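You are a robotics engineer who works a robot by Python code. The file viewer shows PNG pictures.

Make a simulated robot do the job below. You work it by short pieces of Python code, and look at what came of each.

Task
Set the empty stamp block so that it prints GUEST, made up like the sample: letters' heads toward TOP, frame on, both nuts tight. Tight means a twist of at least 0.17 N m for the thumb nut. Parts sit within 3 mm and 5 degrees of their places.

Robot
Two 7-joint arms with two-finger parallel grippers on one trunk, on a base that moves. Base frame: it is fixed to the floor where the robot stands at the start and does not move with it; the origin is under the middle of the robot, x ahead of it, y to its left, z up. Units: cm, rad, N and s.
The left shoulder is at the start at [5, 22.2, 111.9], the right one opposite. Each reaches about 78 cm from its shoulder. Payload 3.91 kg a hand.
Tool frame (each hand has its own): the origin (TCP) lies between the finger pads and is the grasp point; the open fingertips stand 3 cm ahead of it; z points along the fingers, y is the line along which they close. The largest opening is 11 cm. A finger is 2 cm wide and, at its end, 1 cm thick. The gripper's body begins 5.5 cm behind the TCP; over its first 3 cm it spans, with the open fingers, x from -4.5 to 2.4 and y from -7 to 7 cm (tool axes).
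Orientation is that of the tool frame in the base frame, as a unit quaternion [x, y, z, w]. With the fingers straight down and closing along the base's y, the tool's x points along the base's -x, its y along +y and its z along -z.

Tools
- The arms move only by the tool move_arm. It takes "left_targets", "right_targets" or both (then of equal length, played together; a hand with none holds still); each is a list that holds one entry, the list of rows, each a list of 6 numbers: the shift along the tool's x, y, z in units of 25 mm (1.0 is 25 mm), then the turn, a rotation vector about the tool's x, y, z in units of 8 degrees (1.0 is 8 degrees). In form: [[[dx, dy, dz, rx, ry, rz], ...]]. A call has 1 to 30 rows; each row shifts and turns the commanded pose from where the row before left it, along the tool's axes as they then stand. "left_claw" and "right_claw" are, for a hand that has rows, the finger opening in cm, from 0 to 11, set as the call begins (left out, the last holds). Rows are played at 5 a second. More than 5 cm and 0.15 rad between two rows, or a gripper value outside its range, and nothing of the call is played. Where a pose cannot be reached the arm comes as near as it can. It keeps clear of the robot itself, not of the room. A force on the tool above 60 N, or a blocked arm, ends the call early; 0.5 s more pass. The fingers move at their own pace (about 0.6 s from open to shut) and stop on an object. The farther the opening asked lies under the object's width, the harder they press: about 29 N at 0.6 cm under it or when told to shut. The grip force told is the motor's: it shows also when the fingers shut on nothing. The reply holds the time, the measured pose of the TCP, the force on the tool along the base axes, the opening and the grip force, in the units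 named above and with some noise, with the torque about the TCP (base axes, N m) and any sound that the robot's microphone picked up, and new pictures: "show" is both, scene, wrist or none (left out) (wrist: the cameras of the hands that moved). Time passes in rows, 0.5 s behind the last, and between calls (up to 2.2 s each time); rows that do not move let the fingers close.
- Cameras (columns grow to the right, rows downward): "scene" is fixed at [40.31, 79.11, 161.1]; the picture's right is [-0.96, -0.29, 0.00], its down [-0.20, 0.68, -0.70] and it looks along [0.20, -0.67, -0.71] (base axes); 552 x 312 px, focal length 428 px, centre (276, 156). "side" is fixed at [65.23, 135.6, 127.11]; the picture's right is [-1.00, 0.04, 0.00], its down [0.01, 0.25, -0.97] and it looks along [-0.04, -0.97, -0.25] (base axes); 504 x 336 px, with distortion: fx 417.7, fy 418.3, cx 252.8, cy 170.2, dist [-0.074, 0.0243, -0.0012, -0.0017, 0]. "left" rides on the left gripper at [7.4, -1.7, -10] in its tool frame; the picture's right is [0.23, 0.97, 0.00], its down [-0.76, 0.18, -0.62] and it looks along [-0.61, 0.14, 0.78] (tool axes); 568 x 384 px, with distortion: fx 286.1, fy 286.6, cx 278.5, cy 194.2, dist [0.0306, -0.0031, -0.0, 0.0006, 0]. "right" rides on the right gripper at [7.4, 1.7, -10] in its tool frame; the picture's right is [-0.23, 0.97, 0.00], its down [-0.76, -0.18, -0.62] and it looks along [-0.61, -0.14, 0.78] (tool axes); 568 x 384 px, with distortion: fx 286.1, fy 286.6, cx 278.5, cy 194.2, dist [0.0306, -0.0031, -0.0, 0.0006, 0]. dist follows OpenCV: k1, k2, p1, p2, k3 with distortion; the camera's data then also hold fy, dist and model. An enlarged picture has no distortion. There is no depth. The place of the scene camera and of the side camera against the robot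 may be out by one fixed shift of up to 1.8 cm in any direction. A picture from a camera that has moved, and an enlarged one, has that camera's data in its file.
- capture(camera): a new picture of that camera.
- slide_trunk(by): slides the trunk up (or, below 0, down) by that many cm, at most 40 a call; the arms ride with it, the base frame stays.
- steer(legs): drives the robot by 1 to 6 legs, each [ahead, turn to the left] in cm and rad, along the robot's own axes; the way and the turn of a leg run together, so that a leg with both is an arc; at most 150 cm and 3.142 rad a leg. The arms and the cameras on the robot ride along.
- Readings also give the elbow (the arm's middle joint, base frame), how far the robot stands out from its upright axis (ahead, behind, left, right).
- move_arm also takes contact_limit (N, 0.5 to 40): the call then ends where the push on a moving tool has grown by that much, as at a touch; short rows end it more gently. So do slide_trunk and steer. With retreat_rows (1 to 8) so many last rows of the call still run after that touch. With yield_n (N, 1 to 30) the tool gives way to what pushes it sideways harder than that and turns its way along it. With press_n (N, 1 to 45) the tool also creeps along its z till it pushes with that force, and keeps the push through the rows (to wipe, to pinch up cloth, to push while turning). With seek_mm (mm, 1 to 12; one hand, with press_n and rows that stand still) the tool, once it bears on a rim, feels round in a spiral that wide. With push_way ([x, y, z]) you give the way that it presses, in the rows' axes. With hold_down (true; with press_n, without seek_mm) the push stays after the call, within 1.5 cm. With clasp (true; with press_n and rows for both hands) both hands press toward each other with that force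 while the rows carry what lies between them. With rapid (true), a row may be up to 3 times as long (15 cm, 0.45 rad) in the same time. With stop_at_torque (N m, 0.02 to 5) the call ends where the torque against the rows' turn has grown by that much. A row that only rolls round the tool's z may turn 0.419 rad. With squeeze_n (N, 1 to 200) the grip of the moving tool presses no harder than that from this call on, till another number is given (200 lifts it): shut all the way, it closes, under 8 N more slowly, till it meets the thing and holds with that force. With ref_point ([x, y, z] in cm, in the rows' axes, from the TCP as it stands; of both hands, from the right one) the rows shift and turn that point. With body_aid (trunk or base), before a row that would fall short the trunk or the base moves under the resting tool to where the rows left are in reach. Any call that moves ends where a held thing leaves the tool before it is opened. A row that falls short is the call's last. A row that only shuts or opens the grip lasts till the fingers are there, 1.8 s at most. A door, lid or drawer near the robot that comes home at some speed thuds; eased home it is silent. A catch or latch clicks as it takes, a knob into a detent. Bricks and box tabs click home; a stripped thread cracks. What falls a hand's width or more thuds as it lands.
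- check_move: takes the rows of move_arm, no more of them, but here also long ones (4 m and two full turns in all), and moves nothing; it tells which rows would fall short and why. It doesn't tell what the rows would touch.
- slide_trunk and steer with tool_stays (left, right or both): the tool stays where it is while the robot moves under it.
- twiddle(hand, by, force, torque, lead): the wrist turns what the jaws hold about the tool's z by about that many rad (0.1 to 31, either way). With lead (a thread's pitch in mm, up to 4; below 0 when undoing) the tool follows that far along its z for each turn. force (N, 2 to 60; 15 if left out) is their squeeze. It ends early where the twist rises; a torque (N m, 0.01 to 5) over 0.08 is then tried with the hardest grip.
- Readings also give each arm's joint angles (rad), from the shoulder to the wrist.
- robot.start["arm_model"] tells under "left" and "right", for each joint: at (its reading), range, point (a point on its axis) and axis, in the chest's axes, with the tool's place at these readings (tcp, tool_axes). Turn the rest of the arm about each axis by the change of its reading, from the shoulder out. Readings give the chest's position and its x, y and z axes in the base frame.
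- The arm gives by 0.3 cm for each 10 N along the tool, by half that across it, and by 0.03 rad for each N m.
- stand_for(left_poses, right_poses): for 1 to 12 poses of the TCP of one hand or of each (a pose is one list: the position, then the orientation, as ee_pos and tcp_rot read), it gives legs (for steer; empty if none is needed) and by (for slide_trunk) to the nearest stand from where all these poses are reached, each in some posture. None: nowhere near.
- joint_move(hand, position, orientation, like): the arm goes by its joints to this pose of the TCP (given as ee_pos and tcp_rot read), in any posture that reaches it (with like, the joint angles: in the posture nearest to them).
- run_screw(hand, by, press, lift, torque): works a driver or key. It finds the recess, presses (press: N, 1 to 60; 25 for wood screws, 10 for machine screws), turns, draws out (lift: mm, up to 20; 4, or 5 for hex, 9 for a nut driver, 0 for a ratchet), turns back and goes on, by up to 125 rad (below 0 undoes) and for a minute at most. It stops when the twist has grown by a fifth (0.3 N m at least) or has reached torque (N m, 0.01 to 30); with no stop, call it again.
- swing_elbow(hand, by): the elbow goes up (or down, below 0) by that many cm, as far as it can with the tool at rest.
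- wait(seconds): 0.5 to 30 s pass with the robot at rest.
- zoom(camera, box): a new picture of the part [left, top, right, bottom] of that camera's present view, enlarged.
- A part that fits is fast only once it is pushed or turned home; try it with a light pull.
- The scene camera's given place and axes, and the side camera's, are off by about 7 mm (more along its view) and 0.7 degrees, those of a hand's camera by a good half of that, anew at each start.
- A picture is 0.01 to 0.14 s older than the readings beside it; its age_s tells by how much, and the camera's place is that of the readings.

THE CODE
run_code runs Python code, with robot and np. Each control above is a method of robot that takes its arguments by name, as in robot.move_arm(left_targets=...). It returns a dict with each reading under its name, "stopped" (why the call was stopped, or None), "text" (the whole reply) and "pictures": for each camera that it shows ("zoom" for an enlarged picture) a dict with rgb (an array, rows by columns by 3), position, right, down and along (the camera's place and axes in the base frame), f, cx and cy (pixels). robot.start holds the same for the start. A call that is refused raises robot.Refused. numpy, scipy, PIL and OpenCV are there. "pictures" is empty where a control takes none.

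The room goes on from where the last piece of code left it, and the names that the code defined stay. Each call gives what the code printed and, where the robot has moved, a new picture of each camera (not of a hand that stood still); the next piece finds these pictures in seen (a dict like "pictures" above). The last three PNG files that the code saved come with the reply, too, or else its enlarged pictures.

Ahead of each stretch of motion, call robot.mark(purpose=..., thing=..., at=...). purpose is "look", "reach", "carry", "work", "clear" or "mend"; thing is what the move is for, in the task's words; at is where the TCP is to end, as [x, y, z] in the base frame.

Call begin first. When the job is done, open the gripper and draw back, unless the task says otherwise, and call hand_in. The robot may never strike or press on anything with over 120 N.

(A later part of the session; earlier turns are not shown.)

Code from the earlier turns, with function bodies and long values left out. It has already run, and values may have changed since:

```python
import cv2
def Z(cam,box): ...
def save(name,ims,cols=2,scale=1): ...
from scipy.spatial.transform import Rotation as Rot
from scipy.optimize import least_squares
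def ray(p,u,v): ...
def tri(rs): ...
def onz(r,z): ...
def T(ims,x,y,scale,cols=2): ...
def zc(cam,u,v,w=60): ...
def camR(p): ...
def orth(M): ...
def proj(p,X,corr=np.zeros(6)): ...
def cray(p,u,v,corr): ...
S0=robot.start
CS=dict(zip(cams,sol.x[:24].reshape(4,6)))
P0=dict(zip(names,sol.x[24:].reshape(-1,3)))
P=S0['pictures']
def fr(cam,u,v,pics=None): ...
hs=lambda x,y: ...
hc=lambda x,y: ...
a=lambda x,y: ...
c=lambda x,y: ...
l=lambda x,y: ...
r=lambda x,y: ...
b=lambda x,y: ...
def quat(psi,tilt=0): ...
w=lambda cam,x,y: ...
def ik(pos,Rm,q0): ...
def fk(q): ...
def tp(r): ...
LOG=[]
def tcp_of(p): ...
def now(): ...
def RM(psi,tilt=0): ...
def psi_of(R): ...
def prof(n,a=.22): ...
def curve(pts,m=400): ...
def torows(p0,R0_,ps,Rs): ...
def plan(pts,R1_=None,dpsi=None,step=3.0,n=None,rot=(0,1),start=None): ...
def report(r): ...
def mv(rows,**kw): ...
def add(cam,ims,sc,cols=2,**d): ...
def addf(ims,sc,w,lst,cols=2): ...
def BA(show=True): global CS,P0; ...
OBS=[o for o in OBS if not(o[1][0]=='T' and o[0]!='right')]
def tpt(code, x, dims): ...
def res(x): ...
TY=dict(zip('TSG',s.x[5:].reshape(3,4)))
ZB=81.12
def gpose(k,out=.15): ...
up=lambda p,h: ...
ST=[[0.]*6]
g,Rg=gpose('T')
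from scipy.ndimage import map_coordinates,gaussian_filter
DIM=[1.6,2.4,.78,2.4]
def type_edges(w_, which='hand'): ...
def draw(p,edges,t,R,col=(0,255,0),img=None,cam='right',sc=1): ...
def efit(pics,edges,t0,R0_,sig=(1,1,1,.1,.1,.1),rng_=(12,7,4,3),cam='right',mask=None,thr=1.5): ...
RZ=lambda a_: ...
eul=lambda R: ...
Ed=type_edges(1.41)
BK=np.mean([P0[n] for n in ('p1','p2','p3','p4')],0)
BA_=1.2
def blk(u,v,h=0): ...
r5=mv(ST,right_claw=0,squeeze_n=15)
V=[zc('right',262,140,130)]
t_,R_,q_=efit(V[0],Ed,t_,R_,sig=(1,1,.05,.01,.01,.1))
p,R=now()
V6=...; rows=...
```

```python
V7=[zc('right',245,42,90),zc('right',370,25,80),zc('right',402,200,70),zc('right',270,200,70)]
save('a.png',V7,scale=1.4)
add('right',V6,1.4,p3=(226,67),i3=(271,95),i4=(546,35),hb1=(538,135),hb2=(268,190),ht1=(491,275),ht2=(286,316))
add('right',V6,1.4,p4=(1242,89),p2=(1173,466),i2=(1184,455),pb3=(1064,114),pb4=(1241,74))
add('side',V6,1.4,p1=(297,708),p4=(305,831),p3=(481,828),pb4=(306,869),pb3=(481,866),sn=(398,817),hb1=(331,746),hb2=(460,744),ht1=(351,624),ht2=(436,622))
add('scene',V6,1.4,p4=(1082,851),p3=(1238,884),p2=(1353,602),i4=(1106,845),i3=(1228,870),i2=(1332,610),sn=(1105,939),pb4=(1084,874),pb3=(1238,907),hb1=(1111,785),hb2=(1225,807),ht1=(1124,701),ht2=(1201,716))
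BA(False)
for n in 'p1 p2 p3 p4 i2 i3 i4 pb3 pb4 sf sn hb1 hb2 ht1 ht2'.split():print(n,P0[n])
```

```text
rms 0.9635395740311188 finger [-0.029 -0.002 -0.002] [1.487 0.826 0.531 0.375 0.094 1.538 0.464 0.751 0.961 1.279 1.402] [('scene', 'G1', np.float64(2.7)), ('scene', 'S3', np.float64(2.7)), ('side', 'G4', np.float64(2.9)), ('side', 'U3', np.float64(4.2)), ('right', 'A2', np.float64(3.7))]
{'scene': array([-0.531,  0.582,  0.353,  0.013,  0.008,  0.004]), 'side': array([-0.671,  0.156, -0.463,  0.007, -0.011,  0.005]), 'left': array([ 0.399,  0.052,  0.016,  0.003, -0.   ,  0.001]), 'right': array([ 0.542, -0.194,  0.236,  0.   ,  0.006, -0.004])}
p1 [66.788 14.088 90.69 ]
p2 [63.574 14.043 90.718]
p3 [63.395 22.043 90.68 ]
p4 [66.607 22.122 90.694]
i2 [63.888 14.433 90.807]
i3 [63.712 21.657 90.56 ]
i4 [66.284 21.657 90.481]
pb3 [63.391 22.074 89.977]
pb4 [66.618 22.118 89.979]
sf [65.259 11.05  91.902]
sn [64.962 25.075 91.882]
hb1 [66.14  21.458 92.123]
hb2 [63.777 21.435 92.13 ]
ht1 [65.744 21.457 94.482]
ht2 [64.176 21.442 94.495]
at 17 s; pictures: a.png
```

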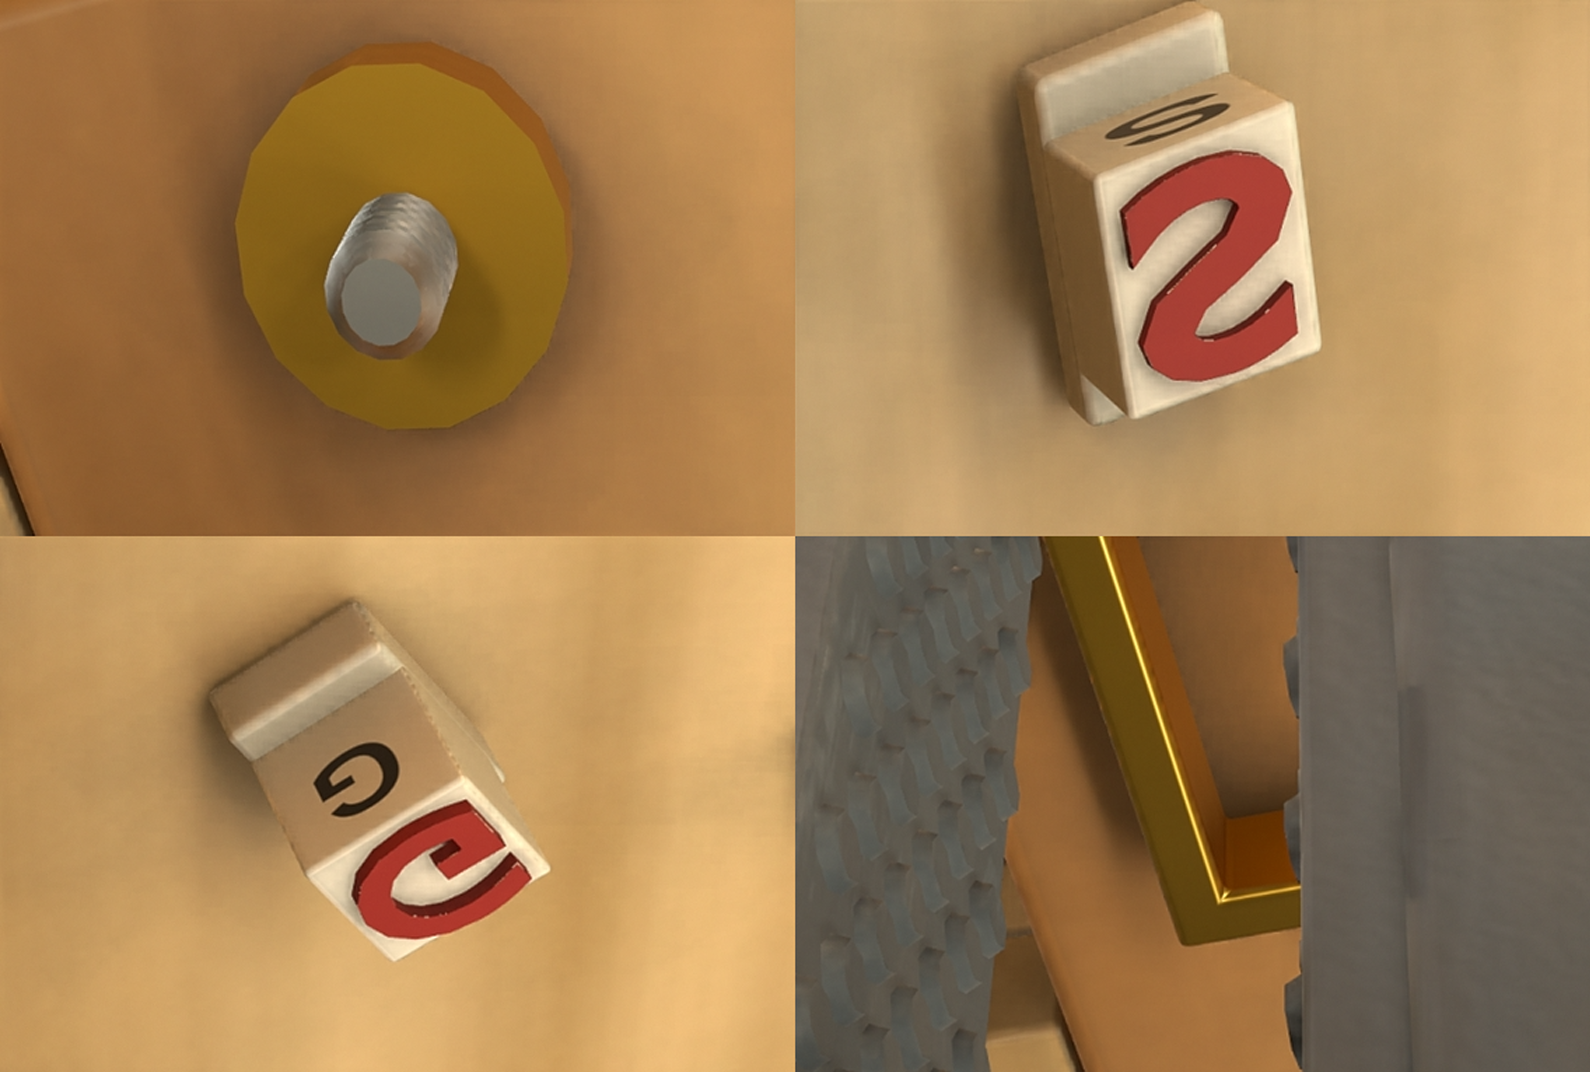

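```python
add('right',V7,1.4,sn=(381,302),S3=(1097,174),S4=(1294,101),S1=(1322,349),S2=(1131,419),G3=(305,873),G4=(462,777),G1=(551,871),G2=(395,962),p2=(1182,947),i2=(1221,898))
BA(False)
BK=np.mean([P0[n] for n in ('p1','p2','p3','p4')],0);print(BK)
toB=lambda X:RZ(BA_).T@(np.array(X)-BK)
for o in OBS:
    if o[1] in('i2','i3','i4'):print(o[0],o[1],toB(onz(cray(*o[2:],CS[o[0]]),BK[2])))
for n in 'p1 p2 p3 p4 pb3 pb4 sf sn hb1 hb2 ht1 ht2'.split():print(n,toB(P0[n]))
def rel(ds,R1_=None):
    # ds: cumulative shifts in block axes; the turn is done in the first rows
    p,R=now();R1_=R if R1_ is None else R1_
    return torows(p,R,[p+RZ(BA_)@np.array(d) for d in ds],[R1_]*len(ds)),p+RZ(BA_)@np.array(ds[-1])
hb=toB((P0['hb1']+P0['hb2'])/2);dx=-hb[0];dy=3.67-hb[1];dz=-.75-hb[2];print(dx,dy,dz)
ds=[[dx,0,-.3],[dx,.03,-.8],[dx,.08,dz+.85],[dx,.12,dz+.55],[dx,dy*.8,dz+.35],[dx,dy,dz+.2]]+[[dx,dy,dz+.2-.07*i] for i in range(1,7)]
rows,e=rel(ds,RM(BA_+.2))
robot.mark(purpose='carry',thing='letter T',at=e.tolist())
r7=mv(rows+ST*2,contact_limit=2.5)
V8=[zc('right',262,135,130),zc('right',245,60,130),zc('side',243,195,45),zc('scene',243,180,70)]
save('b.png',V8,scale=1.4)
```

```text
rms 1.020800821702352 finger [-0.032 -0.01  -0.007] [1.415 0.778 0.702 0.774 0.381 1.619 0.454 0.744 1.006 1.438 1.292] [('scene', 'G1', np.float64(3.1)), ('scene', 'S3', np.float64(3.3)), ('side', 'U3', np.float64(4.1)), ('right', 'A2', np.float64(3.6))]
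{'scene': array([-0.657,  0.408,  0.346,  0.012,  0.01 ,  0.003]), 'side': array([-0.707, -0.039, -0.503,  0.006, -0.01 ,  0.003]), 'left': array([ 0.398,  0.063,  0.024,  0.004, -0.   ,  0.002]), 'right': array([ 0.536, -0.183,  0.264,  0.001,  0.006, -0.004])}
[65.08  18.062 90.669]
right i3 [-1.276  3.651  0.   ]
right i4 [1.285 3.633 0.   ]
right i2 [-1.31  -3.753  0.   ]
scene i4 [1.193 3.736 0.   ]
scene i3 [-1.336  3.734  0.   ]
scene i2 [-1.245 -3.686  0.   ]
right i2 [-1.274 -3.684  0.   ]
p1 [ 1.615 -4.019 -0.016]
p2 [-1.604 -3.998  0.028]
p3 [-1.613  4.003 -0.01 ]
p4 [ 1.602  4.014 -0.002]
pb3 [-1.616  4.032 -0.715]
pb4 [ 1.613  4.007 -0.719]
sf [ 0.025 -7.023  1.201]
sn [0.008 6.984 1.194]
hb1 [1.123 3.356 1.428]
hb2 [-1.24   3.385  1.441]
ht1 [0.729 3.366 3.793]
ht2 [-0.838  3.386  3.81 ]
0.05857303335415691 0.29921121233547865 -2.184641442077634
t 19.6 stopped stopped in row 13 (right hand): the force on the tool changed by as much as was asked; the commanded pose now lies on the row's line, as far along as the tool got | tcp [65.168 20.576 94.133] psi 1.48 z [-0.002 -0.001 -1.   ] | read [64.96, 20.61, 94.07] F [0.3, 0.1, 0.1] M [-0.01, 0.02, 0.0] w 1.53 gf 14.3 q [1.918, 1.054, -1.967, 1.888, -1.436, 1.433, 0.049]
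   right joints allow a turn about the tool's z of [2.967, -2.967]
   stopped in row 13 (right hand) the force on the tool changed by as much as was asked; the commanded pose now lies on the row's line, as far along as the tool got
at 20 s; pictures: scene, right, side, b.png
```

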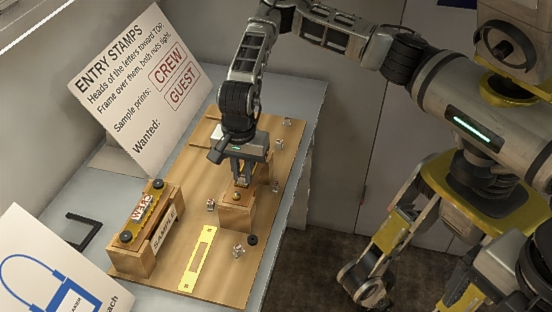

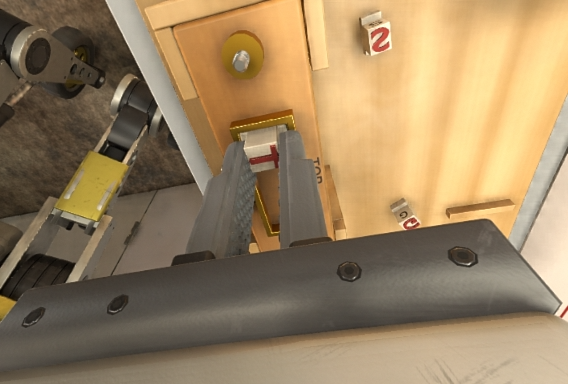

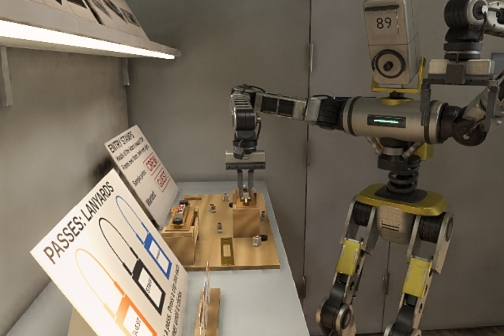

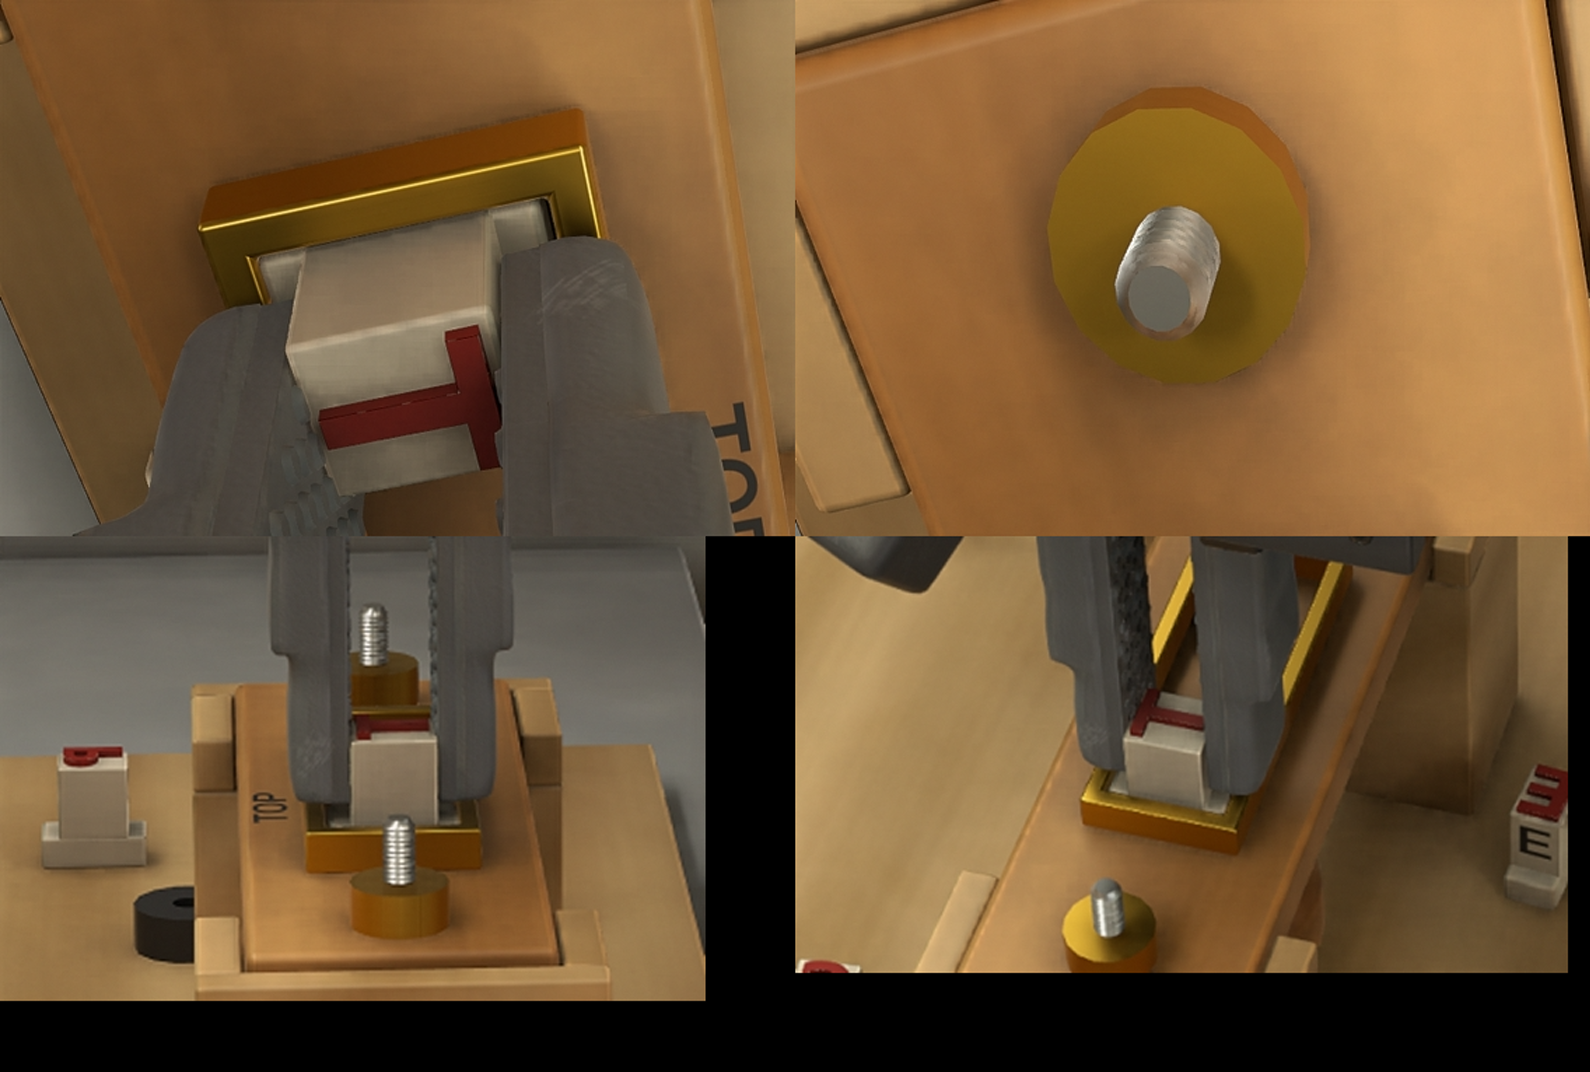

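```python
def now():
    p,R=tcp_of(robot.capture(camera='right')['pictures']['right'])
    return (p+np.array(LAST['right_ee_pos']))/2,R
def report(r):
    global LAST
    LAST=r;p,R=tcp_of(robot.capture(camera='right')['pictures']['right']);LOG.append((r,p,R))
    print('t',r['t'],'stopped',r['stopped'],'| cam-tcp',p,'psi %.2f'%psi_of(R),'z',R[:,2],'| read',r['right_ee_pos'],'F',r['right_ft_force'],r.get('right_mean force'),'M',r['right_moment'],'w',r['right_width'],'gf',r['right_gripper_force'],'q',r['right_joint angles'])
    for k in r:
        if k not in S0 and 'mean force' not in k and not k.startswith('stopped'): print('  ',k,r[k])
LAST=r7
WD=dict(T=1.41,S=1.33,E=1.24,U=1.47,G=1.65)
for k in 'SGEU':
    c4=np.array([P0[k+i] for i in '1234']);hd=c4[0]+c4[1]-c4[2]-c4[3];sd=c4[0]+c4[3]-c4[1]-c4[2]
    print(k,c4.mean(0),np.degrees(np.arctan2(hd[1],hd[0])),np.degrees(np.arctan2(sd[1],sd[0]))-90,np.linalg.norm(sd)/2)
g,Rg=gpose('S',.2)
p,R=now()
robot.mark(purpose='clear',thing='letter T',at=p.tolist())
mv(ST,right_claw=3.2)
robot.mark(purpose='reach',thing='letter S',at=up(g,2).tolist())
rows,ps=plan([up(p,2),up(p,4.2),up(g,12.8),up(g,7),up(g,2)],Rg,rot=(.1,.9),n=17)
print(np.abs(rows).max(0))
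r8=mv(rows+ST)
V=[zc('right',262,115,130),zc('side',222,222,50),zc('side',243,195,45),zc('scene',243,180,70)]
save('a.png',V,scale=1.4)
```

```text
S [72.608 22.869 83.456] -82.05479097315732 -82.40044535331776 1.3332312012807657
G [75.904  5.566 83.35 ] -56.44572209332528 -56.51554338810483 1.6255414068135934
E [59.494 13.404 83.576] -94.3837720840657 -94.52295364589455 1.229016015008561
U [62.207 32.855 83.453] -123.24918059710134 -121.92125892956568 1.4452602938685508
t 20.2 stopped None | cam-tcp [65.168 20.575 94.124] psi 1.48 z [-0.002 -0.001 -1.   ] | read [64.96, 20.61, 94.06] F [-0.1, 0.5, -0.7] [-0.09, -0.27, 0.23] M [-0.01, 0.0, -0.03] w 3.2 gf 0.1 q [1.918, 1.054, -1.967, 1.888, -1.436, 1.433, 0.049]
   right joints allow a turn about the tool's z of [2.967, -2.967]
[0.428 0.532 0.618 0.001 0.003 0.985]
t 23.9 stopped None | cam-tcp [72.201 22.779 87.487] psi -82.29 z [ 0.001  0.003 -1.   ] | read [72.07, 22.76, 87.37] F [0.4, 0.4, 0.5] None M [-0.02, 0.02, -0.02] w 3.2 gf 0.0 q [1.785, 0.929, -2.068, 1.539, -1.426, 1.251, 1.276]
   right joints allow a turn about the tool's z of [1.745, -4.189]
at 24 s; pictures: scene, right, side, a.png
```

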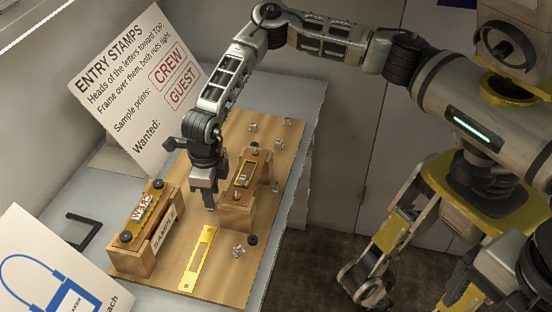

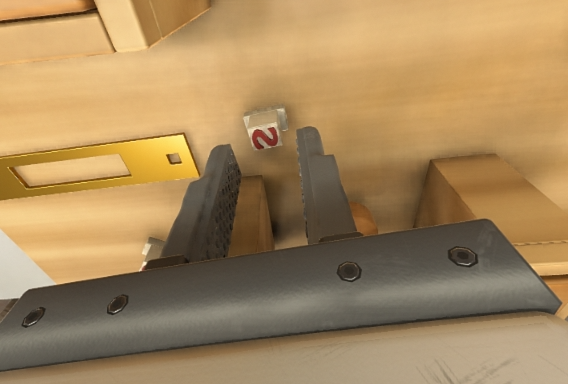

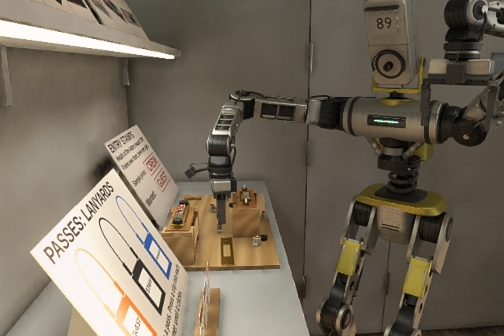

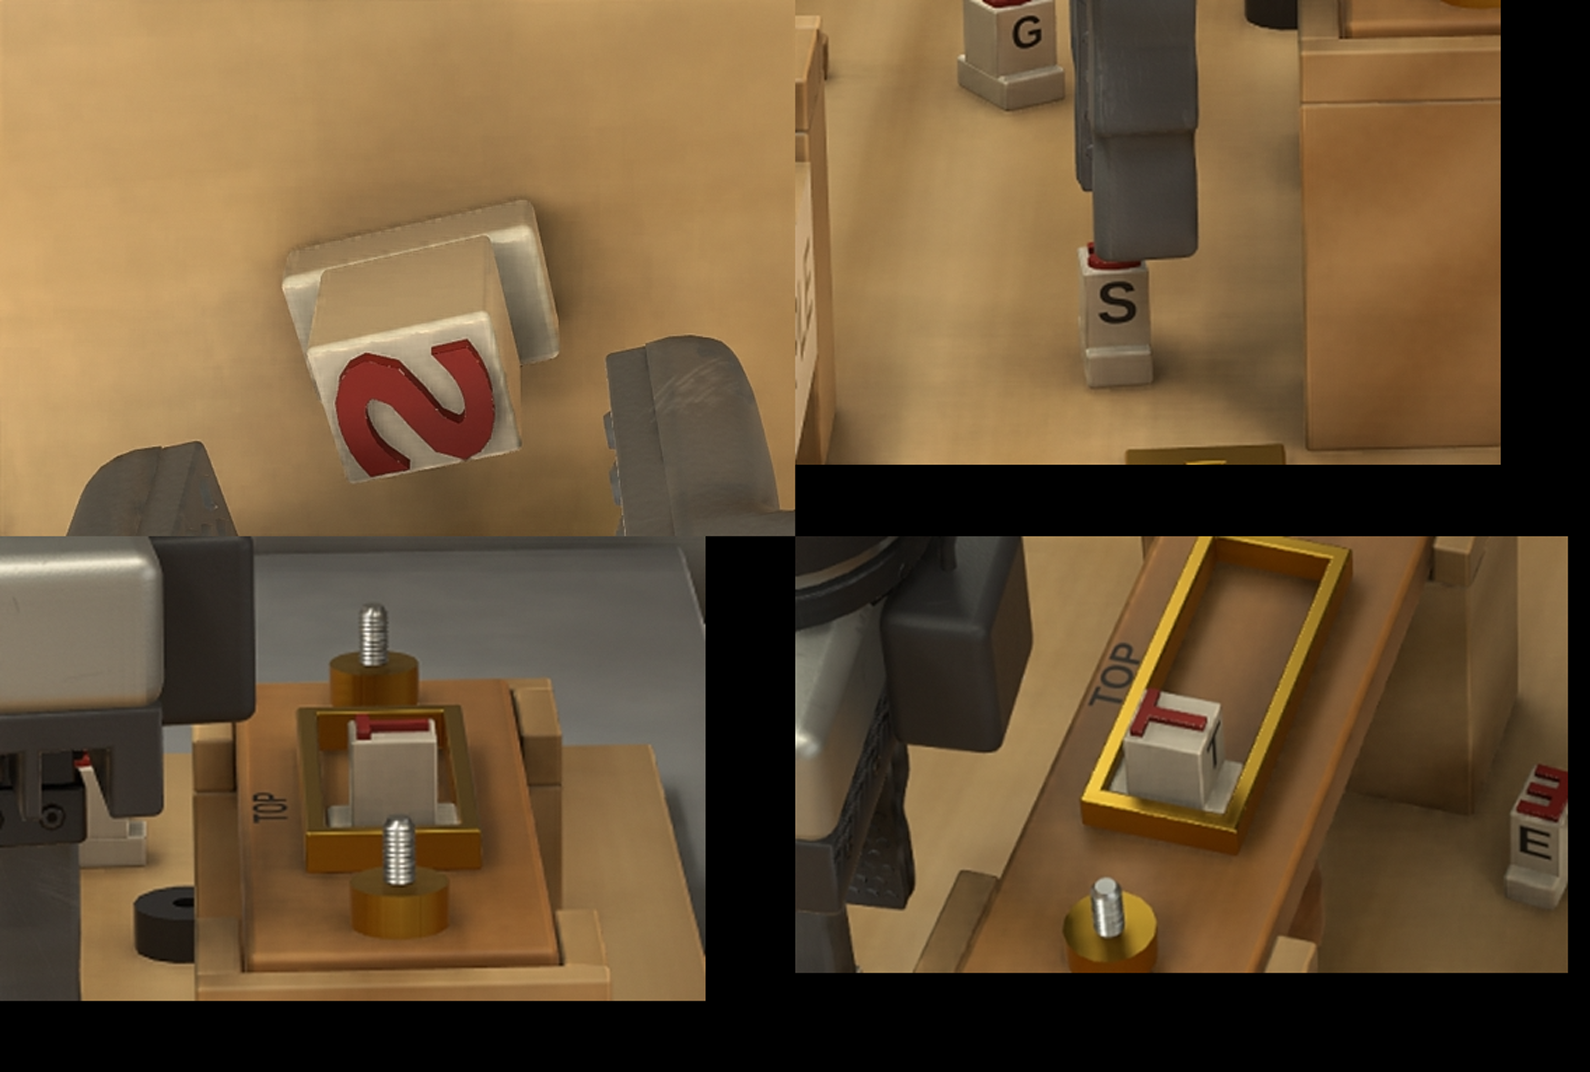

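```python
ZB=81.07
def fit_ground(k,pic,guess=None):
    x,y,a_=guess if guess is not None else TY[k][:3]
    Ed=type_edges(WD[k])
    t_,R_,q_=efit(pic,Ed,np.array([x,y,ZB]),RZ(a_),sig=(1,1,.05,.003,.003,.1),rng_=(20,12,7,4,3))
    p,R=tcp_of(pic);tt=R.T@(t_-p)
    print(k,t_,eul(R_),q_,'in tool',tt,'out',tt[0]+WD[k]/2-1)
    return t_,R_,p,draw(pic,Ed,t_,R_,sc=1.5)
t_,R_,pc,im=fit_ground('S',V[0]);save('a.png',[im],cols=1)
```

```text
S [72.557 22.899 81.011] [ -0.288  -0.125 -82.979] (131, 0.8) in tool [ 0.362 -0.054  6.476] out 0.027088955623963074
at 24 s; pictures: a.png
```

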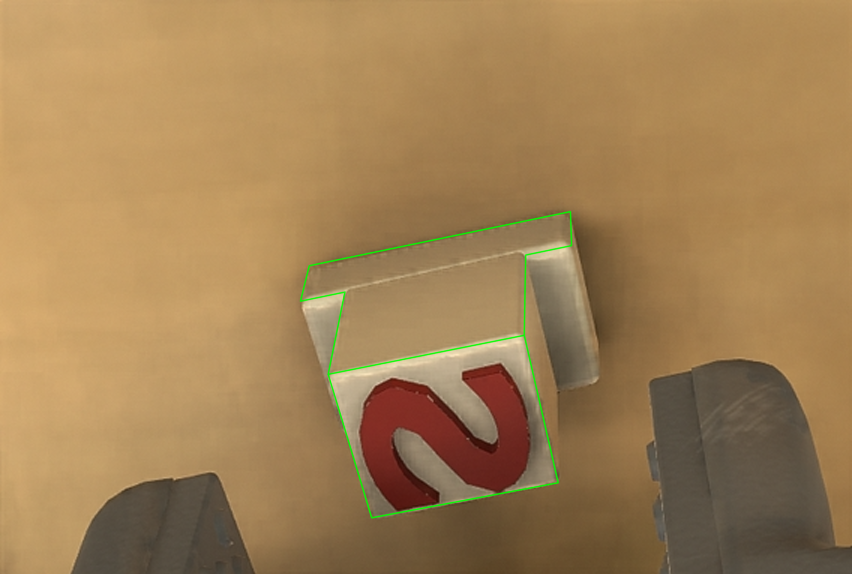

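```python
def descend(k,t_,R_,pc,out=.09,zt=4.38):
    a_=eul(R_)[2]+.4;Rg=RM(a_);tgt=t_-Rg@[1+out-WD[k]/2,0,zt];p,R=now();g=p+tgt-pc
    robot.mark(purpose='reach',thing='letter '+k,at=g.tolist())
    rows,ps=plan([up(g,1),g],Rg,n=4);mv(rows)
    r=mv(ST,right_claw=0,squeeze_n=15)
    return 1.35<r['right_width']<1.7
def look_block():
    V=[zc('right',262,125,150),zc('right',275,140,270),zc('side',243,195,45),zc('scene',243,175,70)]
    save('b.png',V,scale=1.4);return V
if descend('S',t_,R_,pc):
    p,R=now()
    hv=blk(0.03,3.7-1.41-.25-1.17,0);hv[2]=96.95
    robot.mark(purpose='carry',thing='letter S',at=hv.tolist())
    rows,ps=plan([up(p,8),up(p,13.8),up(hv,2.2),hv],RM(BA_+.2),rot=(.15,.95),n=18)
    print(np.abs(rows).max(0))
    mv(rows+ST);V9=look_block()
```

```text
t 25.2 stopped None | cam-tcp [72.213 22.875 85.388] psi -82.19 z [ 0.003  0.001 -1.   ] | read [72.07, 23.02, 85.26] F [-0.8, 0.5, -0.7] None M [0.02, -0.05, -0.03] w 3.2 gf 0.0 q [1.74, 0.916, -2.073, 1.524, -1.445, 1.208, 1.279]
   right joints allow a turn about the tool's z of [1.745, -4.189]
t 26.1 stopped None | cam-tcp [72.215 22.885 85.377] psi -82.18 z [ 0.003  0.001 -1.   ] | read [72.08, 23.03, 85.25] F [0.4, 0.0, -0.7] [-0.02, 0.2, 0.0] M [0.05, 0.0, 0.05] w 1.52 gf 8.8 q [1.74, 0.916, -2.073, 1.524, -1.445, 1.208, 1.279]
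   right joints allow a turn about the tool's z of [1.745, -4.189]
[0.519 0.431 0.62  0.002 0.002 0.93 ]
t 30.0 stopped None | cam-tcp [64.911 18.795 96.823] psi 1.00 z [-0.004 -0.004 -1.   ] | read [64.8, 18.86, 96.9] F [-0.6, 0.3, -0.2] None M [0.04, 0.02, 0.0] w 1.53 gf 13.6 q [1.963, 1.119, -1.92, 1.929, -1.405, 1.524, 0.045]
   right joints allow a turn about the tool's z of [2.967, -2.967]
at 30 s; pictures: scene, right, side, b.png
```

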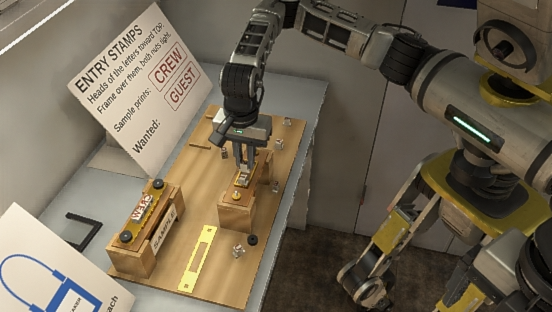

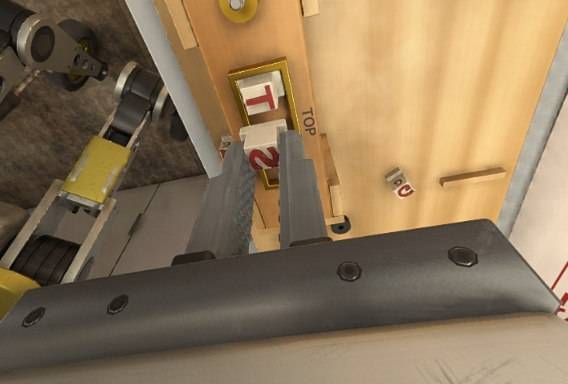

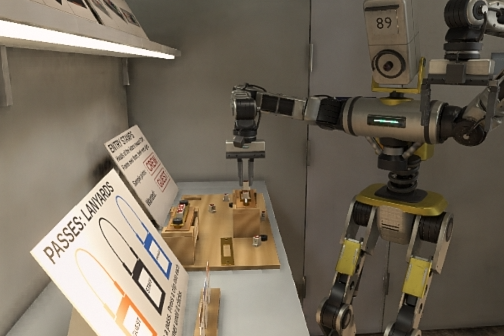

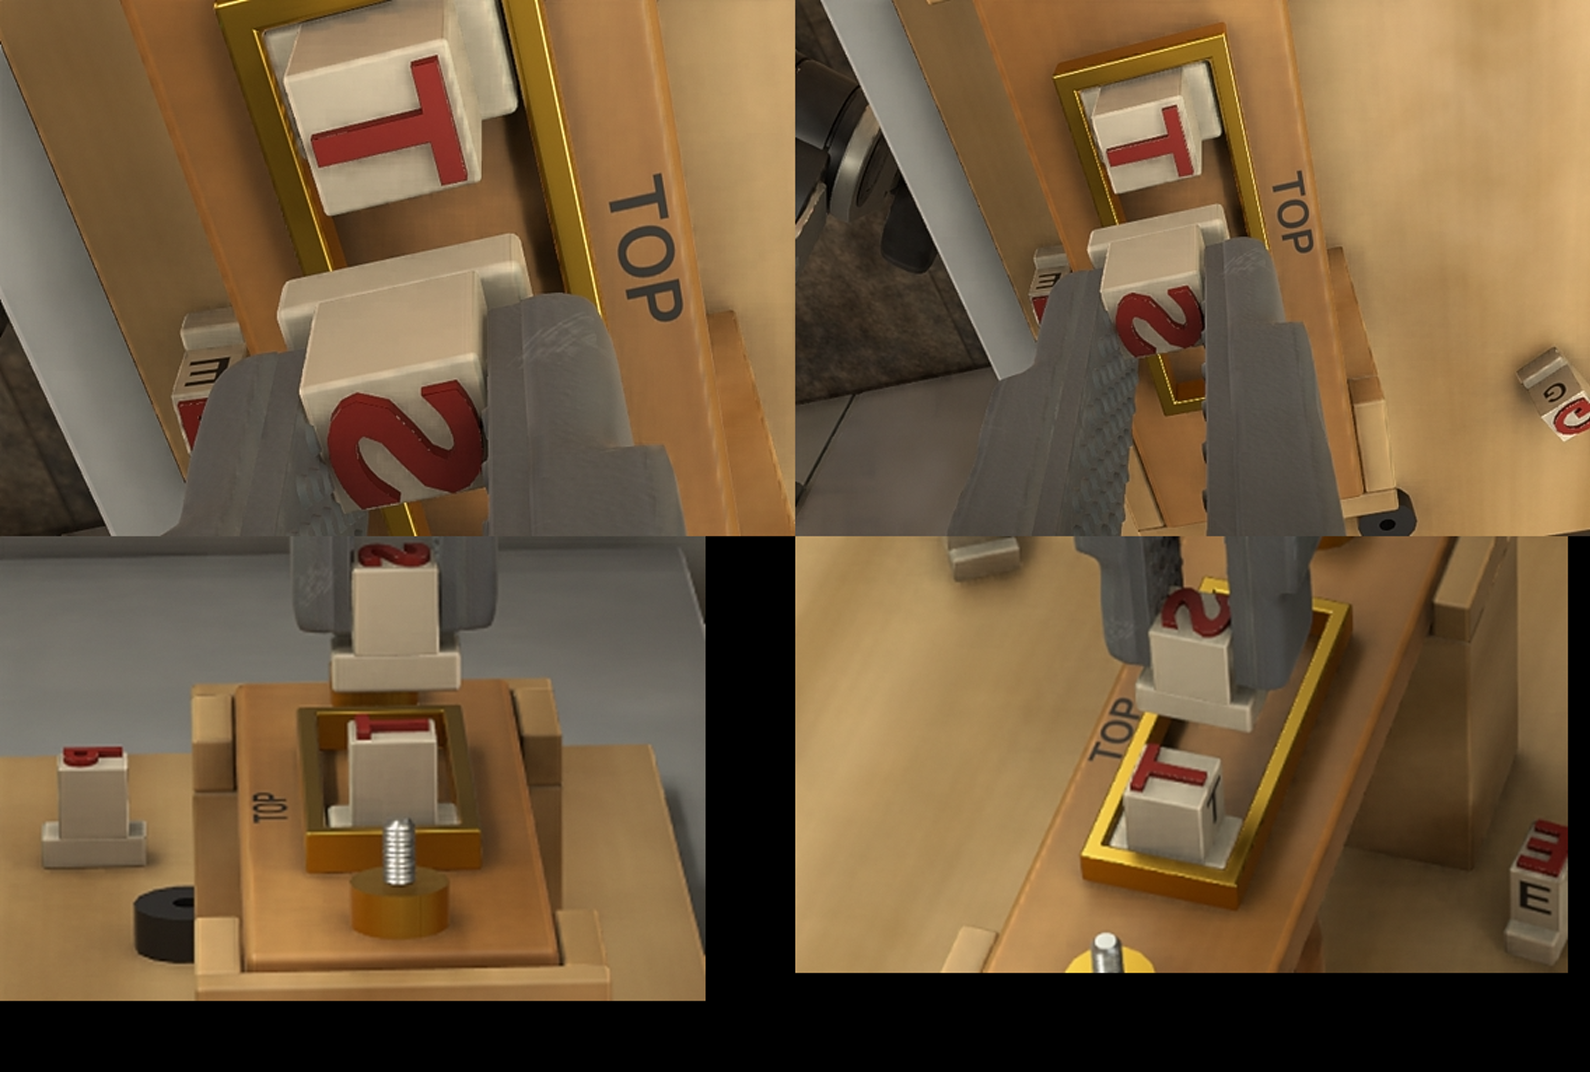

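```python
BM=dict(p1=(1.61,-4.01,0),p2=(-1.61,-4.01,0),p3=(-1.61,4.01,0),p4=(1.61,4.01,0),sn=(0,7,1.2),sf=(0,-7,1.2))
def camname(p):
    return 'scene' if np.allclose(p['position'],P['scene']['position']) else 'side' if np.allclose(p['position'],P['side']['position']) else 'right'
def relmeas(V,sc=1.4,cols=2,model=None,**picks):
    model=model or BM
    ob=[(n,)+T(V,*uv,sc,cols) for n,l_ in picks.items() for uv in l_];un=[n for n in picks if n not in model]
    X0=[toB(tri([cray(*o[1:],CS[camname(o[1])]) for o in ob if o[0]==n])[0]) for n in un]
    def f(x):
        out=[]
        for n,p,u,v in ob:
            X=np.array(model[n]) if n in model else x[7:].reshape(-1,3)[un.index(n)];cn=camname(p)
            Xw=BK+x[:3]+RZ(BA_+x[6])@X-(x[3:6] if cn=='right' else 0)
            out+=list(proj(p,Xw,CS[cn])[0]-(u,v))
        return np.r_[out,x[:3]/[.1,.1,.02],x[3:6]/.15,x[6]/.3]
    s=least_squares(f,np.r_[np.zeros(7),np.ravel(X0)],loss='soft_l1')
    print('block',s.x[:3],round(s.x[6],2),'cam',s.x[3:6],'rms',round(np.std(s.fun),2),'max',round(np.abs(s.fun).max(),1))
    out=dict(zip(un,s.x[7:].reshape(-1,3)))
    for n in un:print(' ',n,out[n])
    return out
m=relmeas(V9,p3=[(1053,78),(481,829),(1238,885)],p4=[(1226,35),(305,832),(1082,852)],p2=[(1164,416),(1353,603)],p1=[(297,709)],
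 hb1=[(518,232),(332,690),(1137,710)],hb2=[(284,282),(461,688),(1249,732)],ht1=[(478,354),(353,568),(1150,625)],ht2=[(299,392),(438,566),(1226,640)],
 n1=[(452,40),(351,743),(1125,787)],n2=[(283,76),(437,741),(1202,803)],n3=[(324,216),(1219,756)],n4=[(478,182),(1142,743)])
```

```text
block [ 0.004 -0.001 -0.018] 0.1 cam [0.021 0.016 0.057] rms 1.06 max 3.8
  hb1 [1.037 1.88  2.093]
  hb2 [-1.33   1.892  2.096]
  ht1 [0.652 1.923 4.473]
  ht2 [-0.924  1.926  4.491]
  n1 [0.787 3.623 1.596]
  n2 [-0.825  3.667  1.617]
  n3 [-0.818  2.317  1.73 ]
  n4 [0.728 2.268 1.619]
at 30 s; pictures: none, as the robot has not moved
```

```python
def insert(k,dx,dy,dz,gap=.18,psi=None):
    y0=dy-gap
    ds=[[dx*.6,y0*.5,-.25],[dx,y0*.9,-.7],[dx,y0,-1.15],[dx,y0,(dz+.9-1.15)/2],[dx,y0,dz+.9],[dx,y0,dz+.6],[dx,y0+gap*.6,dz+.35],[dx,dy,dz+.18]]+[[dx,dy,dz+.18-.07*i] for i in range(1,6)]
    rows,e=rel(ds,RM(BA_+.3 if psi is None else psi))
    robot.mark(purpose='carry',thing='letter '+k,at=e.tolist())
    p0=now()[0];r=mv(rows+ST*2,contact_limit=2.5);print('moved',now()[0]-p0)
    return look_block()
V10=insert('S',.12,.33,-2.89)
```

```text
t 33.1 stopped stopped in row 13 (right hand): the force on the tool changed by as much as was asked; the commanded pose now lies on the row's line, as far along as the tool got | cam-tcp [65.22  19.156 94.12 ] psi 1.48 z [-0.004 -0.003 -1.   ] | read [65.08, 19.13, 94.08] F [-0.7, 0.6, 0.1] None M [0.04, -0.01, 0.0] w 1.53 gf 14.2 q [1.901, 1.108, -1.937, 1.922, -1.454, 1.459, 0.04]
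   right joints allow a turn about the tool's z of [2.967, -2.967]
moved [ 0.295  0.316 -2.761]
at 33 s; pictures: scene, right, side, b.png
```

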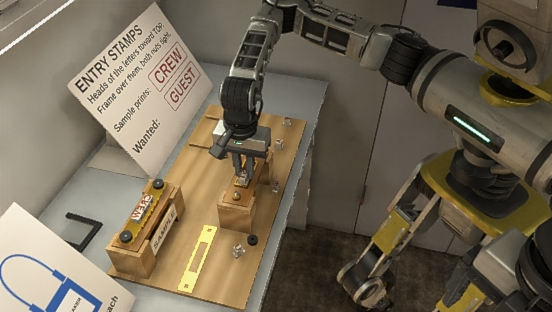

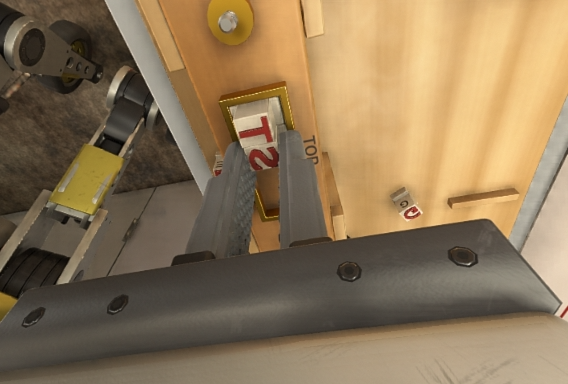

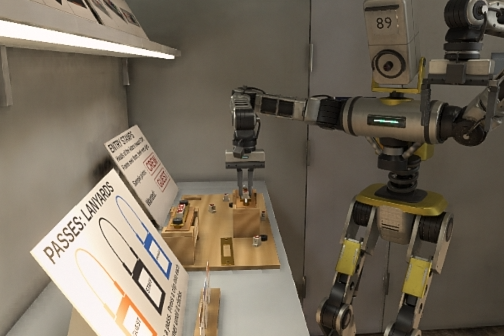

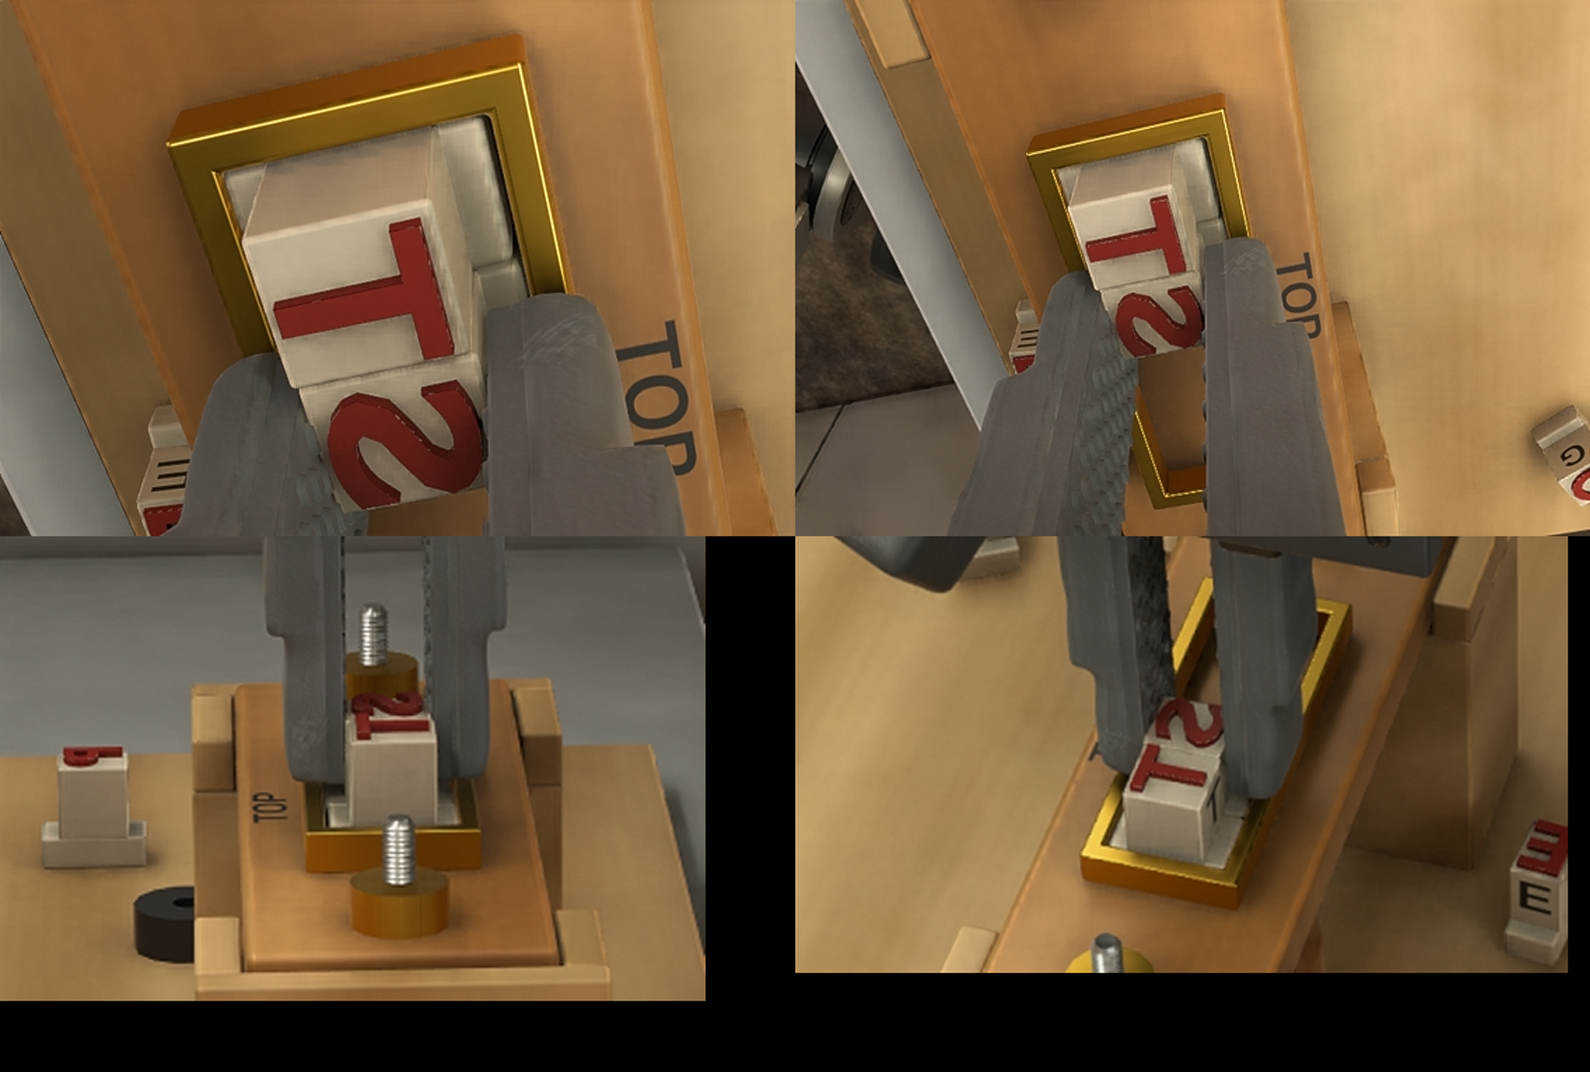

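```python
TY['E']=np.array([59.5,13.4,-94.4,1.24]);TY['U']=np.array([62.22,32.86,-122.6,1.47]);TY['G']=np.array([75.92,5.59,-56.5,1.65])
def next_type(prev,k,n=None):
    g,Rg=gpose(k,.25)
    p,R=now()
    robot.mark(purpose='clear',thing='letter '+prev,at=p.tolist())
    mv(ST,right_claw=3.2)
    robot.mark(purpose='reach',thing='letter '+k,at=up(g,2).tolist())
    rows,ps=plan([up(p,2),up(p,4.4),up(g,13),up(g,7),up(g,2)],Rg,rot=(.08,.95),n=n)
    print(len(rows),np.abs(rows).max(0))
    mv(rows+ST)
    V=[zc('right',262,115,130),zc('scene',243,180,70)]
    out=fit_ground(k,V[0]);save('a.png',[out[3],V[1]]);return out[:3]
fE=next_type('S','E')
```

```text
t 33.7 stopped None | cam-tcp [65.202 19.224 94.04 ] psi 1.46 z [ 0.003 -0.001 -1.   ] | read [64.98, 19.12, 94.13] F [0.7, 0.4, 0.8] [0.15, -0.1, 0.06] M [-0.01, 0.02, -0.03] w 3.21 gf 0.0 q [1.901, 1.107, -1.939, 1.929, -1.463, 1.456, 0.049]
   right joints allow a turn about the tool's z of [2.967, -2.967]
18 [0.586 0.347 0.622 0.003 0.003 0.981]
t 37.7 stopped None | cam-tcp [58.931 13.341 87.246] psi -94.37 z [-0.005 -0.003 -1.   ] | read [58.82, 13.52, 87.23] F [0.1, -0.1, 0.2] None M [0.01, -0.01, 0.01] w 3.21 gf 0.1 q [1.798, 1.276, -2.047, 2.248, -1.677, 1.328, 1.901]
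   right joints allow a turn about the tool's z of [1.047, -4.887]
E [59.614 13.2   81.069] [  0.     -0.    -93.573] (9, 0.09) in tool [0.719 0.066 6.175] out 0.33920271135857716
at 38 s; pictures: scene, right, side, a.png
```

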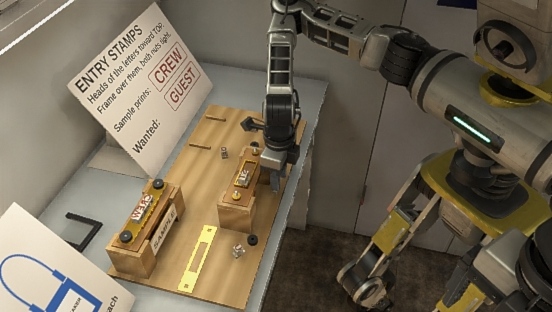

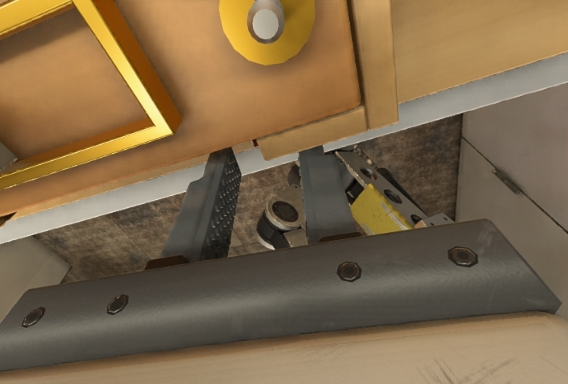

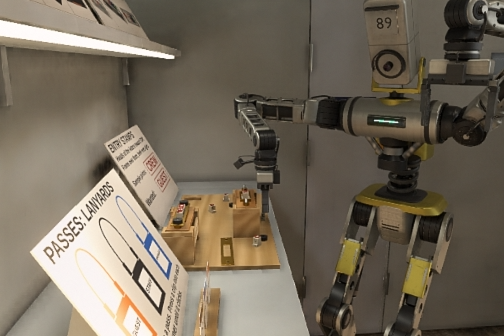

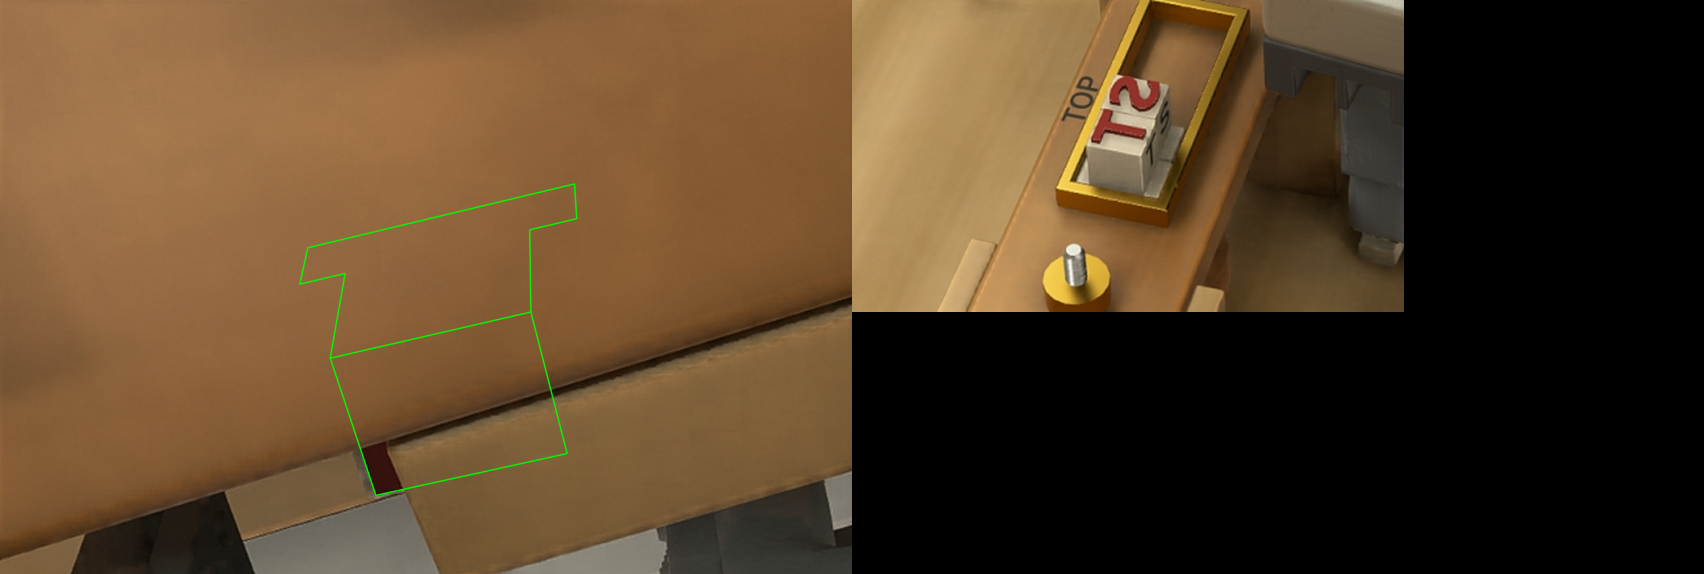

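```python
V=[zc('side',264,213,36),zc('scene',277,183,45),zc('right',258,150,50),zc('side',255,185,90)]
save('a.png',V,scale=1.4)
```

```text
at 38 s; pictures: a.png
```

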